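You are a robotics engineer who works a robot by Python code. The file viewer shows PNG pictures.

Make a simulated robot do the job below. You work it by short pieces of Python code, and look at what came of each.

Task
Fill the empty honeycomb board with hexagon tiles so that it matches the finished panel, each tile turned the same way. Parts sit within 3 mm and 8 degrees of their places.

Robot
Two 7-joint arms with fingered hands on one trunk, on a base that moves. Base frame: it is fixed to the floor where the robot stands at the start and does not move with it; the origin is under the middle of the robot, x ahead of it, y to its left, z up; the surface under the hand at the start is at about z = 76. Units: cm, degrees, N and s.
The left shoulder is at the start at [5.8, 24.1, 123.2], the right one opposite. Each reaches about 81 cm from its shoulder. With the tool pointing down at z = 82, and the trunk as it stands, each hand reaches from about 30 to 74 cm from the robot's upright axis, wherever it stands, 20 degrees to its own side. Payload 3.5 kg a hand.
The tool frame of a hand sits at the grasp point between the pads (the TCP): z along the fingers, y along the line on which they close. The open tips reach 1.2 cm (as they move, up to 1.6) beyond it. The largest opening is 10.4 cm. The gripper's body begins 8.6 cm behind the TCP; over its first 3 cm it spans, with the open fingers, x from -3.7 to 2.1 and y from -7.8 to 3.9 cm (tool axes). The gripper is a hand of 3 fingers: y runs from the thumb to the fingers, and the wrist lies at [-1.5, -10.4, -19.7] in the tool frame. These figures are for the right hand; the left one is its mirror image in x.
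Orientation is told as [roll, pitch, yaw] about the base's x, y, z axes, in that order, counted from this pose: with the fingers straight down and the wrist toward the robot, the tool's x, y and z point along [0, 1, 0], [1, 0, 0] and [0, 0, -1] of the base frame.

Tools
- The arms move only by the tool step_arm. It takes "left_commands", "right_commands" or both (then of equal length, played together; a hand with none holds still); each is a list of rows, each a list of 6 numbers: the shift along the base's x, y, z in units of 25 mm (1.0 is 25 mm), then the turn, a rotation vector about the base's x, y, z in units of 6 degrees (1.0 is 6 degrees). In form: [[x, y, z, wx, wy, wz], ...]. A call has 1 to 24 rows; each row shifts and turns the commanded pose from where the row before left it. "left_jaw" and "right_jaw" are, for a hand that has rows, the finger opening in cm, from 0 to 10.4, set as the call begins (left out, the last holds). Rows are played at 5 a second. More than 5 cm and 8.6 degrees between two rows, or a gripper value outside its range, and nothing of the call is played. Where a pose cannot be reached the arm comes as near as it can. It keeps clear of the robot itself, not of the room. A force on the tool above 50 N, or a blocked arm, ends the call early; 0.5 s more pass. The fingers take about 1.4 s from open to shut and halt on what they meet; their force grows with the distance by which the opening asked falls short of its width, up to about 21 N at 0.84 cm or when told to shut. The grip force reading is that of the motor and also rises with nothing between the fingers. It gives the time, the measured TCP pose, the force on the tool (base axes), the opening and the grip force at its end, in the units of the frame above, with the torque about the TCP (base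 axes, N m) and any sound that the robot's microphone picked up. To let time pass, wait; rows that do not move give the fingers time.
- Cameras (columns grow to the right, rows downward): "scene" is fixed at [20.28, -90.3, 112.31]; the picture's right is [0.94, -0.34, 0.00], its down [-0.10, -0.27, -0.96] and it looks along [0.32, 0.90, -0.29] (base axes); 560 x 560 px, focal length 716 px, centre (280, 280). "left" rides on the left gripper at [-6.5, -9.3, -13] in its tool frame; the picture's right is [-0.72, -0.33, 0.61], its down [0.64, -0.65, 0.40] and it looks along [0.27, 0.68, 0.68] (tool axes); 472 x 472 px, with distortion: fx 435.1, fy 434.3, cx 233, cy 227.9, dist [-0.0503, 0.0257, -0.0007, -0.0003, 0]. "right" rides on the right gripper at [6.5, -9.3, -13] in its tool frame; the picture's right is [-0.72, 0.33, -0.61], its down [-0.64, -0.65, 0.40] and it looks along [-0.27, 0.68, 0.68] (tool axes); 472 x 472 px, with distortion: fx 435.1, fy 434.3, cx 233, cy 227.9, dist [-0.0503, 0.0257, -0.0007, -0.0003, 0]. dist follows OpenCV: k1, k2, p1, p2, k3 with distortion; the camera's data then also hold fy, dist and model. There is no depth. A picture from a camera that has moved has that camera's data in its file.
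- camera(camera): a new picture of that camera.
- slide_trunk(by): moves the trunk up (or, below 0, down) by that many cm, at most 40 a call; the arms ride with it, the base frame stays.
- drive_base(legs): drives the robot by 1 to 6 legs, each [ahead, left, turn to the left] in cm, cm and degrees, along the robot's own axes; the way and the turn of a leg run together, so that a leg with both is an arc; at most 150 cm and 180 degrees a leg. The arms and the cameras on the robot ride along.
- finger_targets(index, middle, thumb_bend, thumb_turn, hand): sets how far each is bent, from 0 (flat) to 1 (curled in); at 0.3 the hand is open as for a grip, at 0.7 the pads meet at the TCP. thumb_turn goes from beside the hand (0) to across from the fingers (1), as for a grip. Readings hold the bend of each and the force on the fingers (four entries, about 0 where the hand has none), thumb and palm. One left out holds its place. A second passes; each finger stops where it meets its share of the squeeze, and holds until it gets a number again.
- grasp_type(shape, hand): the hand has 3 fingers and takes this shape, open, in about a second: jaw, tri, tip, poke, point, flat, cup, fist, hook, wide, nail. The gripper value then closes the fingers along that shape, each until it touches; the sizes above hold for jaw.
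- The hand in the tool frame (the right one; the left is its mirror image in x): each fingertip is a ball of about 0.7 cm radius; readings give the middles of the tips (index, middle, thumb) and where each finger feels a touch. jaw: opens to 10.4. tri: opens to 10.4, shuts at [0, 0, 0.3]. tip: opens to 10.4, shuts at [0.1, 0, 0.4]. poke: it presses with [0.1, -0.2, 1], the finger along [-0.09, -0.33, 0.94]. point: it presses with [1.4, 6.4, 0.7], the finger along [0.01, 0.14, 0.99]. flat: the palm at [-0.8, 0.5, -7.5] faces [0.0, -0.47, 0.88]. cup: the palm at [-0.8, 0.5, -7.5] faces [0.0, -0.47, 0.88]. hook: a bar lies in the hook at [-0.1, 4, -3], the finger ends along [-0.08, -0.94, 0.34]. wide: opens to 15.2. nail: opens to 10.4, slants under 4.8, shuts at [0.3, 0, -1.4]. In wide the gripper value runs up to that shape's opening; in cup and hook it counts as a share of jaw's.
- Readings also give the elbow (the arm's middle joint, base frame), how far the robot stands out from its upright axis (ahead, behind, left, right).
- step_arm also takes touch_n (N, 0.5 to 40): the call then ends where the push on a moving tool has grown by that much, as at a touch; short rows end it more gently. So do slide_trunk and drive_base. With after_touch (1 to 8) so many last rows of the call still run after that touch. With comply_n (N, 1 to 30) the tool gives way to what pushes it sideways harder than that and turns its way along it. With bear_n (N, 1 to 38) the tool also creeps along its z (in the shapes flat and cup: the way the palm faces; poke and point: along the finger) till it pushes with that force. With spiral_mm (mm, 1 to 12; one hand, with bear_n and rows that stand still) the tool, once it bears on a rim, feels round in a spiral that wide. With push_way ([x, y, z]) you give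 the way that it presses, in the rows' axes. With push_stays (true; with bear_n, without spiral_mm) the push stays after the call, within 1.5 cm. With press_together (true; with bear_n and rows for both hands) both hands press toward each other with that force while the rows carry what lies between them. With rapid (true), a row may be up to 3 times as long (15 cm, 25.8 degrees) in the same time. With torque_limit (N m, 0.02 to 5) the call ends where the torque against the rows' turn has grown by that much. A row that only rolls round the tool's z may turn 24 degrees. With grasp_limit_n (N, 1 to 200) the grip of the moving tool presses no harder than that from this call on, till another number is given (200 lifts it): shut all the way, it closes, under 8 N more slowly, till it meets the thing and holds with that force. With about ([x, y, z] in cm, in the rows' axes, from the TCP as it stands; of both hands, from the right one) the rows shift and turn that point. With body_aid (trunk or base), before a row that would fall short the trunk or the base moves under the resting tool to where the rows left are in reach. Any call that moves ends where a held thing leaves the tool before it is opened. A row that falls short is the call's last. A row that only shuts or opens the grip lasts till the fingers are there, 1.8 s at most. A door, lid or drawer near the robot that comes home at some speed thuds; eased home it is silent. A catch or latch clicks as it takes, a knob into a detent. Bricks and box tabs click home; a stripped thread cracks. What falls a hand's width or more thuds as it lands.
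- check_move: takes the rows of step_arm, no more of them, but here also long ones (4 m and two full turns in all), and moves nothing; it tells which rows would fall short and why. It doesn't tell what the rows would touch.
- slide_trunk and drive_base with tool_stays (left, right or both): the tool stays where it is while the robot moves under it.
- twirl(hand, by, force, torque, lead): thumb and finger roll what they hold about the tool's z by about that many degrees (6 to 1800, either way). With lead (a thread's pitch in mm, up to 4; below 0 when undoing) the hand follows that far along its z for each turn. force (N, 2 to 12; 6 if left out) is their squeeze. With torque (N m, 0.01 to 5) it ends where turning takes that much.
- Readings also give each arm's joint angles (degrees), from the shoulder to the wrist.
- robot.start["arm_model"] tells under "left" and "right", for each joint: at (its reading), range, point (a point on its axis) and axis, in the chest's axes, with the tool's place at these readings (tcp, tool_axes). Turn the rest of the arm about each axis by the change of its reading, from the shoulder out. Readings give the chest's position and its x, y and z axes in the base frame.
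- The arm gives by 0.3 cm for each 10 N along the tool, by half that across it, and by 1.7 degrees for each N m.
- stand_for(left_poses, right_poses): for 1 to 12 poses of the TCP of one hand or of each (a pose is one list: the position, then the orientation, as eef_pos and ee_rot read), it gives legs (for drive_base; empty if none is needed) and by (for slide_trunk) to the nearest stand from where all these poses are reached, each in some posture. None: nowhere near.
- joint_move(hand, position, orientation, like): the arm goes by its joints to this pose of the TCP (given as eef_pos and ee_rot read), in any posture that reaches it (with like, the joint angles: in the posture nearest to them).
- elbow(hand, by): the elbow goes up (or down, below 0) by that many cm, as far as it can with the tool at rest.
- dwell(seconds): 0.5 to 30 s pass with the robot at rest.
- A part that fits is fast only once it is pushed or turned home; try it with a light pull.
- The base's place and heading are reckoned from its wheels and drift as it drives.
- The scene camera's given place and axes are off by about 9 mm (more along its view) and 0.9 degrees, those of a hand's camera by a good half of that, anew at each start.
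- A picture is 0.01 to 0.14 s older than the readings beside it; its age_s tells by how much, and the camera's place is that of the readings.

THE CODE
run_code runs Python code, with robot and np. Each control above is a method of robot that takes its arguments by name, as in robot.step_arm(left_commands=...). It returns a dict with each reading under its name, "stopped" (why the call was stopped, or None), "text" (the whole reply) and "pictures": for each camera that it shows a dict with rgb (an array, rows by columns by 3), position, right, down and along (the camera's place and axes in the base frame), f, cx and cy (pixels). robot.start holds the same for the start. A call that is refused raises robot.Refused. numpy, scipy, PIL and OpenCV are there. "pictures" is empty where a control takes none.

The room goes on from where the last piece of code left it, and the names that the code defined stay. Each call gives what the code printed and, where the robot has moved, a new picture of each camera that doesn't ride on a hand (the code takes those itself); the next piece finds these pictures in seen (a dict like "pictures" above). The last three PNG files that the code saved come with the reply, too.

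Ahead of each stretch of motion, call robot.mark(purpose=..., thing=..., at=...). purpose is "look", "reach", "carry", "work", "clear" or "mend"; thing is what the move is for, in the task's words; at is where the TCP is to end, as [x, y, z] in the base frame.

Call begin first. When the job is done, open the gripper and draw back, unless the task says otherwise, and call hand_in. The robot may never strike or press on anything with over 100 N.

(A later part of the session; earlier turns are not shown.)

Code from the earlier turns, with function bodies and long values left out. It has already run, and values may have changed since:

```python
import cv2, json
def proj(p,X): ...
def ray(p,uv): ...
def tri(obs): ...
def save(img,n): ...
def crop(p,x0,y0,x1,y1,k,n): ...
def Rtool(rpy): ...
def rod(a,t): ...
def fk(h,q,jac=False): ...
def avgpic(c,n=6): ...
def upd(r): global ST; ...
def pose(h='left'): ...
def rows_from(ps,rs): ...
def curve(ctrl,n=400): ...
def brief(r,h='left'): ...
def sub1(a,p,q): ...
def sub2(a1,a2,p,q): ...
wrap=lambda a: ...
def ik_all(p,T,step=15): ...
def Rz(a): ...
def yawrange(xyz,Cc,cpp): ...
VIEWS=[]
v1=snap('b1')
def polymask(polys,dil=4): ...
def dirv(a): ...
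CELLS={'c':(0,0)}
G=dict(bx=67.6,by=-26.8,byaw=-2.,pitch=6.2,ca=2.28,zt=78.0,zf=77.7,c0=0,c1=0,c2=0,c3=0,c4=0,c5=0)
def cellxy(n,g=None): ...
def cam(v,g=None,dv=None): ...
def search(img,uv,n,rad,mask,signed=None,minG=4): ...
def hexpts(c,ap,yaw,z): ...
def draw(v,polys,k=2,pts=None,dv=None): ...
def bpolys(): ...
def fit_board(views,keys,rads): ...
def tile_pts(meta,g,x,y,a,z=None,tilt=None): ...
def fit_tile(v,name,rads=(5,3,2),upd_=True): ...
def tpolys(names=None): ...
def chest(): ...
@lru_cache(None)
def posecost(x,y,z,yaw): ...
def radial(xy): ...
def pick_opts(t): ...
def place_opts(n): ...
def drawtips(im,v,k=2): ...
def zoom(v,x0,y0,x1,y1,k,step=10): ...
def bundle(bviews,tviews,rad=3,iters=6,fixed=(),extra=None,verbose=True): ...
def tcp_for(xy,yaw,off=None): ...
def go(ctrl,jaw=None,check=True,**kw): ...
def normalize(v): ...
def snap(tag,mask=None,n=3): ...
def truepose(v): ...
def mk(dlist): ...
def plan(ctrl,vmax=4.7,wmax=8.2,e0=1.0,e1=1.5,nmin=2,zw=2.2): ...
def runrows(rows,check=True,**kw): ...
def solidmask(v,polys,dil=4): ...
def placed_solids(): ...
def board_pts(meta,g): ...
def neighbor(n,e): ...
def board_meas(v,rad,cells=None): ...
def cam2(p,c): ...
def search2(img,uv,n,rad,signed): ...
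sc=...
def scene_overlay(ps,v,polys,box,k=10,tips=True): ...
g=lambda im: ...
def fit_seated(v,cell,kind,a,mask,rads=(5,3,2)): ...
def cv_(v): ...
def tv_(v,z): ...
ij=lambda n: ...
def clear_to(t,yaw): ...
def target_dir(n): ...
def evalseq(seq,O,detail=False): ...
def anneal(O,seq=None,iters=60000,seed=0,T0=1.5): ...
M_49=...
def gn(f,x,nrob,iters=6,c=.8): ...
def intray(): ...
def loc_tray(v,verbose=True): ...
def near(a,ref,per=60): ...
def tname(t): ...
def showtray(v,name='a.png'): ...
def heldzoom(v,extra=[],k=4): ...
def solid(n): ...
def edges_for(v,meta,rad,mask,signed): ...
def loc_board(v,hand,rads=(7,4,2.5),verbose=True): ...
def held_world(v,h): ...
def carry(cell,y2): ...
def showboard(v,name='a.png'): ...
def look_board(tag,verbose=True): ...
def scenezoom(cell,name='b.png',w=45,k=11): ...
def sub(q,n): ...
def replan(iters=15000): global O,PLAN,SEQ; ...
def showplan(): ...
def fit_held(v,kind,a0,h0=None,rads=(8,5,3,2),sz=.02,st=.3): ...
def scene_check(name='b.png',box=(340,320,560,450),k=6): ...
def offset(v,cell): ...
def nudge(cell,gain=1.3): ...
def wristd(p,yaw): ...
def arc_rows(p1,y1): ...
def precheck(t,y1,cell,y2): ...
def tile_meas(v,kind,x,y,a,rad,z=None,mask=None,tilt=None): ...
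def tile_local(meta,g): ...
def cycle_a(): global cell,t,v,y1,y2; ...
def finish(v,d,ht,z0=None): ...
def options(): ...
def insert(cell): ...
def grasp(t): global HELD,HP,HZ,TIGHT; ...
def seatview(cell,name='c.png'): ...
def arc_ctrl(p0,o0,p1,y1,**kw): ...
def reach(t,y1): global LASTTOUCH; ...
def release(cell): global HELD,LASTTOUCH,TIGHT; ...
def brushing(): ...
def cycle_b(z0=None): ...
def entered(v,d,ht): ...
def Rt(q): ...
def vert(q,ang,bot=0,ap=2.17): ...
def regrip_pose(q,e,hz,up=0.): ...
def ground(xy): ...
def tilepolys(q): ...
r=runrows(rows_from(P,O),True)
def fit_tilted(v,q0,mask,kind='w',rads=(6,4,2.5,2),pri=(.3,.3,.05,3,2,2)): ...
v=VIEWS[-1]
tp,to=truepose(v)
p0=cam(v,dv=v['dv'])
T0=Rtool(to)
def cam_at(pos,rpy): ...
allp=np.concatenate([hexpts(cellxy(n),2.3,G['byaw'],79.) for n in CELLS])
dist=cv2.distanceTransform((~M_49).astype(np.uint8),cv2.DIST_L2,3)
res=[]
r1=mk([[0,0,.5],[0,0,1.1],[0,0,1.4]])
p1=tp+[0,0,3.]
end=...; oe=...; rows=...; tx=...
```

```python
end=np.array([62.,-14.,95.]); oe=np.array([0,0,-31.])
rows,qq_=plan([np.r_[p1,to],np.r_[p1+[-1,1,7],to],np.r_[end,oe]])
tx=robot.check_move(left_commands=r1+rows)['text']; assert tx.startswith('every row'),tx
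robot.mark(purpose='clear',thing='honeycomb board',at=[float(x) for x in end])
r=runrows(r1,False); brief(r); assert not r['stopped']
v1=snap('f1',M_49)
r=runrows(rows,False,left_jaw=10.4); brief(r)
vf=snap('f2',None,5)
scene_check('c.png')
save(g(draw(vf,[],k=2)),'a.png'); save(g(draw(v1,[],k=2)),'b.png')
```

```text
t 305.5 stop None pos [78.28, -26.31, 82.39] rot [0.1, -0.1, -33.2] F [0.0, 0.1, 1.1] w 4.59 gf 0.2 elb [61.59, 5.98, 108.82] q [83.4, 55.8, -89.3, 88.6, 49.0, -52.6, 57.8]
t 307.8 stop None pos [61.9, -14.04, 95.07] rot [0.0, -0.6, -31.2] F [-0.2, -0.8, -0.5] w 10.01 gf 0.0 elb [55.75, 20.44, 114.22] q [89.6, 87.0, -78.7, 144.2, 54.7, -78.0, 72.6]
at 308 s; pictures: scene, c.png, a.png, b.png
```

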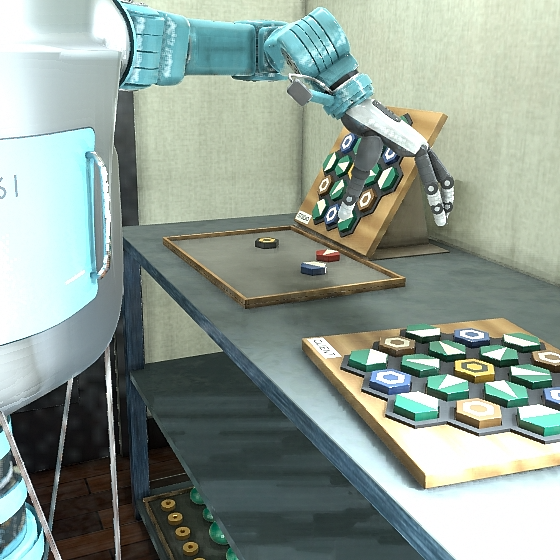

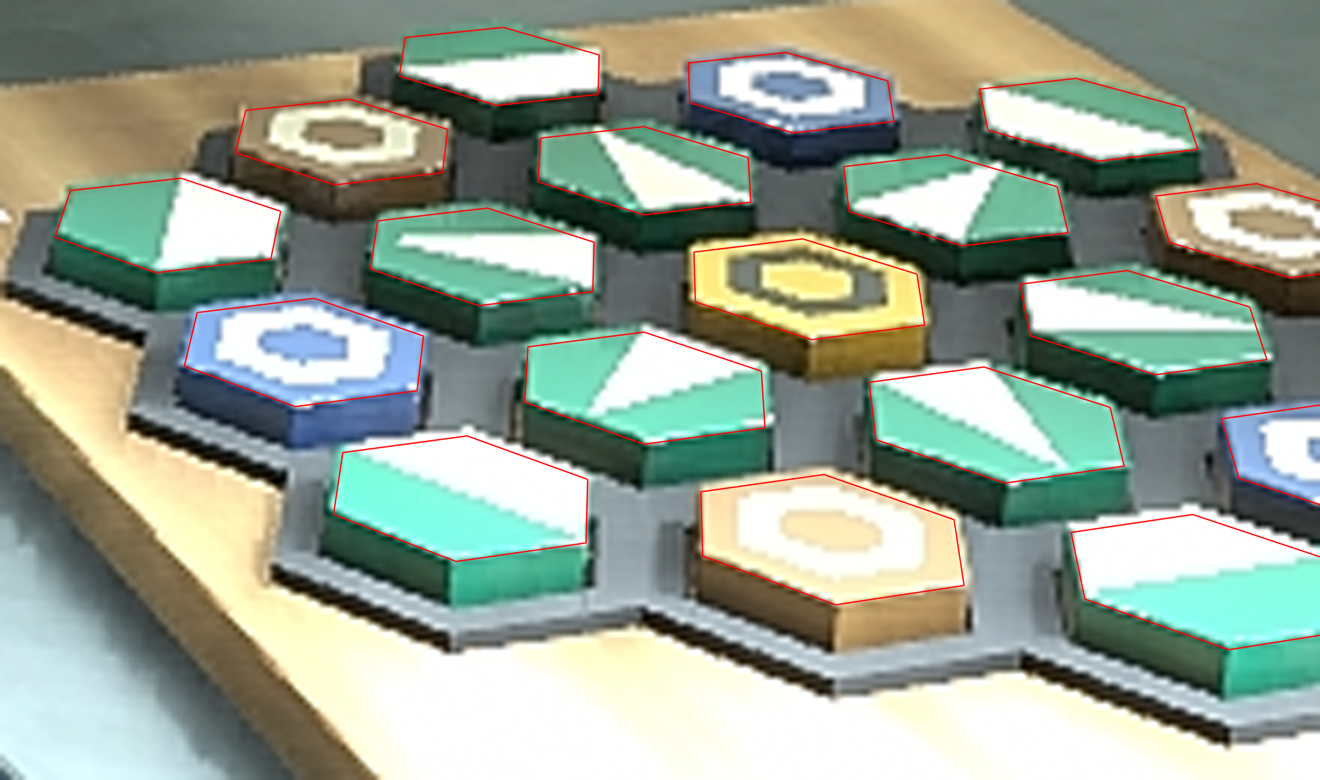

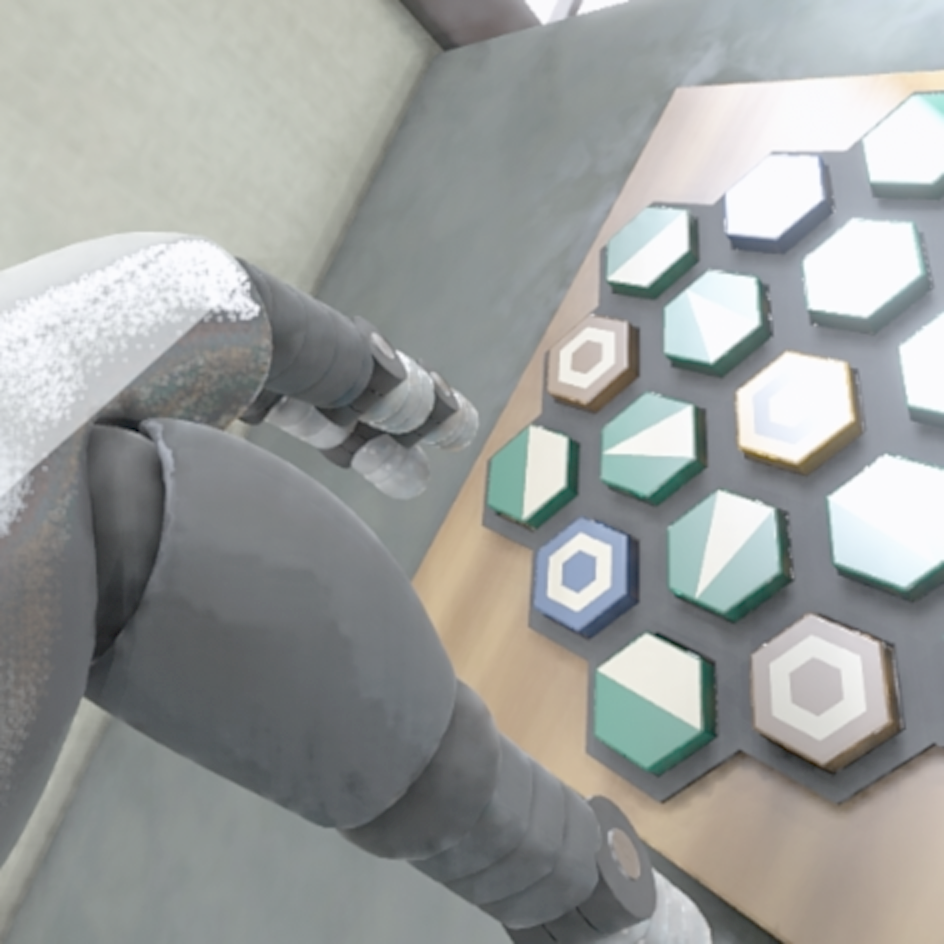

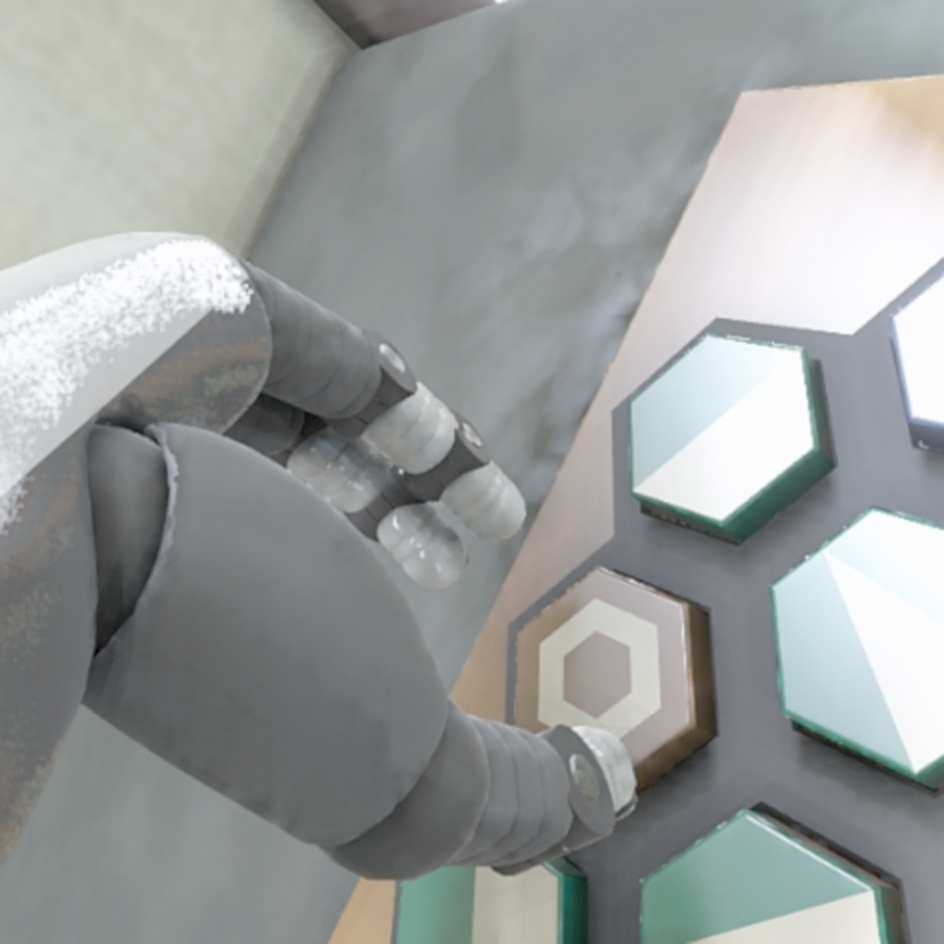

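```python
p=robot.start['pictures']['scene']; ps=avgpic('scene',6)
k=6
A=cv2.resize(p['rgb'][95:270,285:455],None,fx=4,fy=4,interpolation=cv2.INTER_CUBIC)
B=cv2.resize(ps['rgb'][95:270,285:455],None,fx=4,fy=4,interpolation=cv2.INTER_CUBIC)
save(np.hstack([A,B]),'a.png')
# board seen from above, as the robot faces it (x up, y left)
N=700; s_=34/N; jj,ii=np.meshgrid(np.arange(N),np.arange(N))
X=np.stack([G['bx']+(N/2-ii)*s_,G['by']+(N/2-jj)*s_,np.full(ii.shape,G['zf']+G['th'])],-1)
def warp(pc,rgb):
    uv=proj(pc,X).astype(np.float32); return cv2.remap(rgb,uv[...,0],uv[...,1],cv2.INTER_CUBIC)
W1=warp(cam2(ps,sc),ps['rgb']); W2=warp(cam(vf),vf['rgb'])
for W in(W1,W2):
    for n in CELLS:
        H=hexpts(cellxy(n),2.17,G['byaw'],0); pts=np.c_[N/2-(H[:,1]-G['by'])/s_,N/2-(H[:,0]-G['bx'])/s_]
        cv2.polylines(W,[np.int32(pts*16)],True,(255,0,0),1,cv2.LINE_AA,4)
save(np.hstack([W1,W2]),'b.png')
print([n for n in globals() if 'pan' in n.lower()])
```

```text
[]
at 308 s; pictures: a.png, b.png
```

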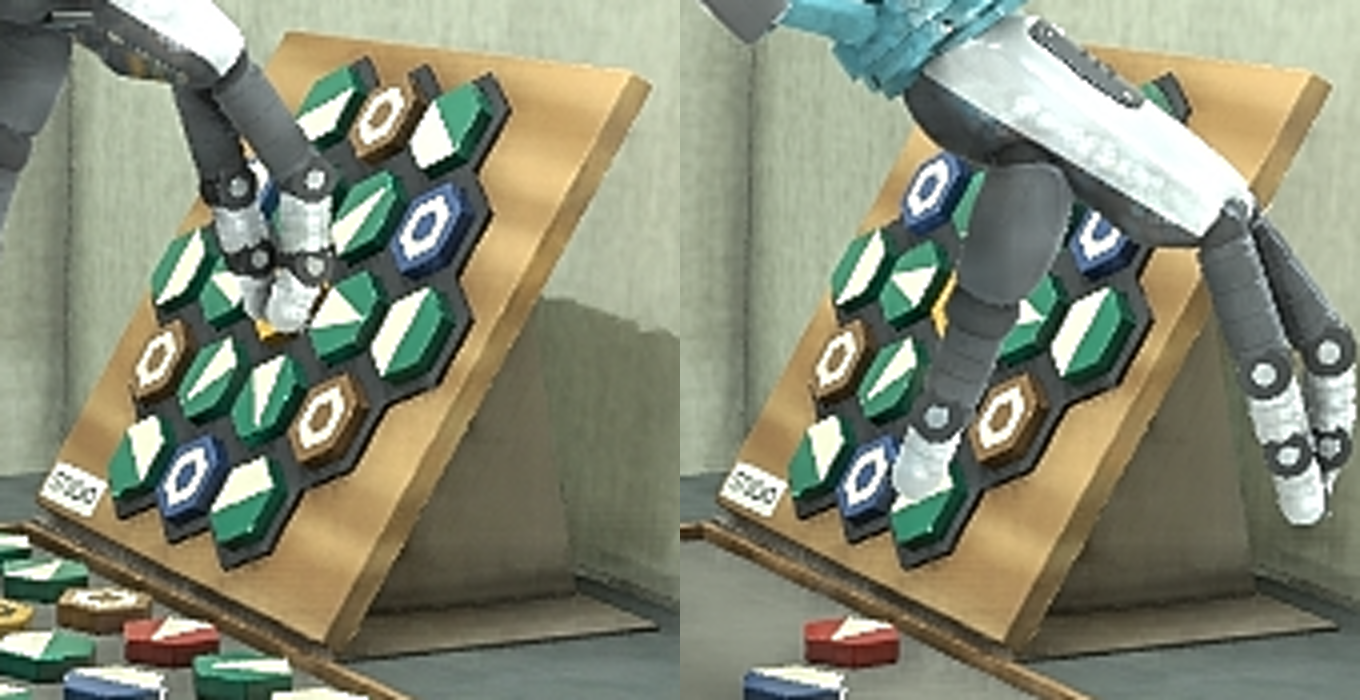

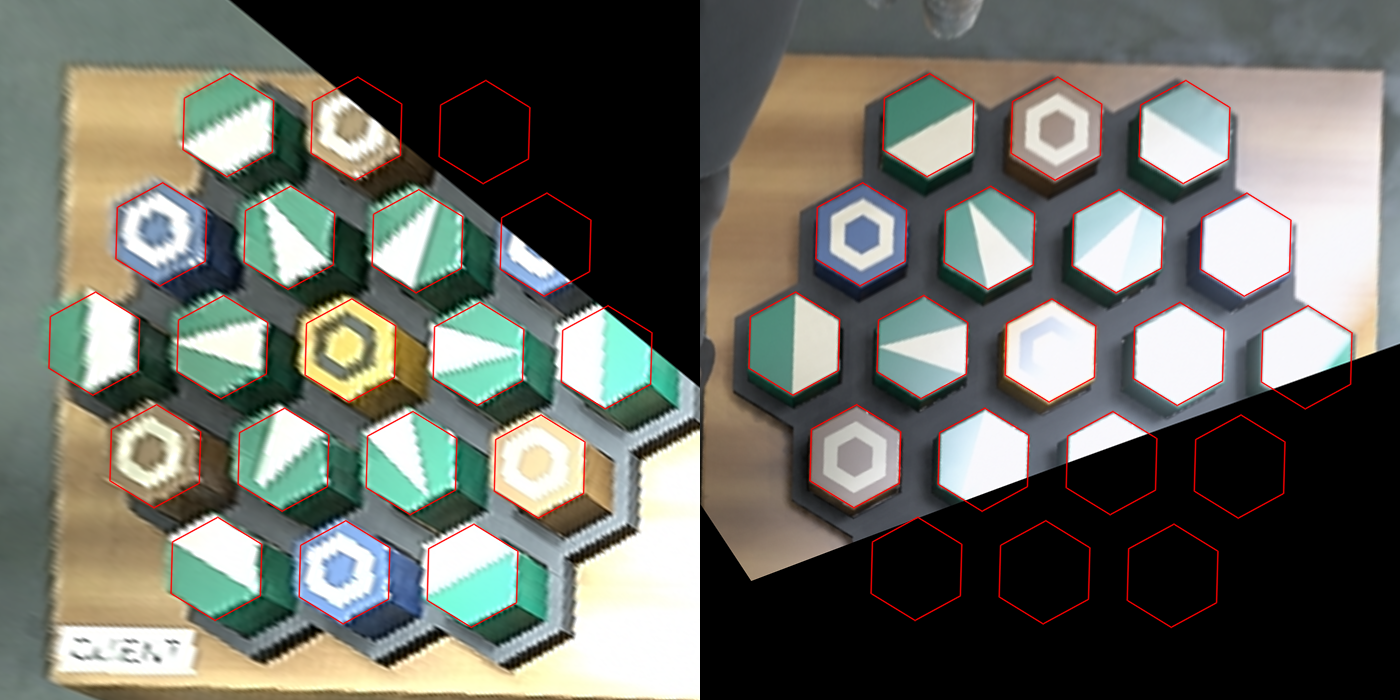

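Request:
hand_in()

```text
Handed in.
```

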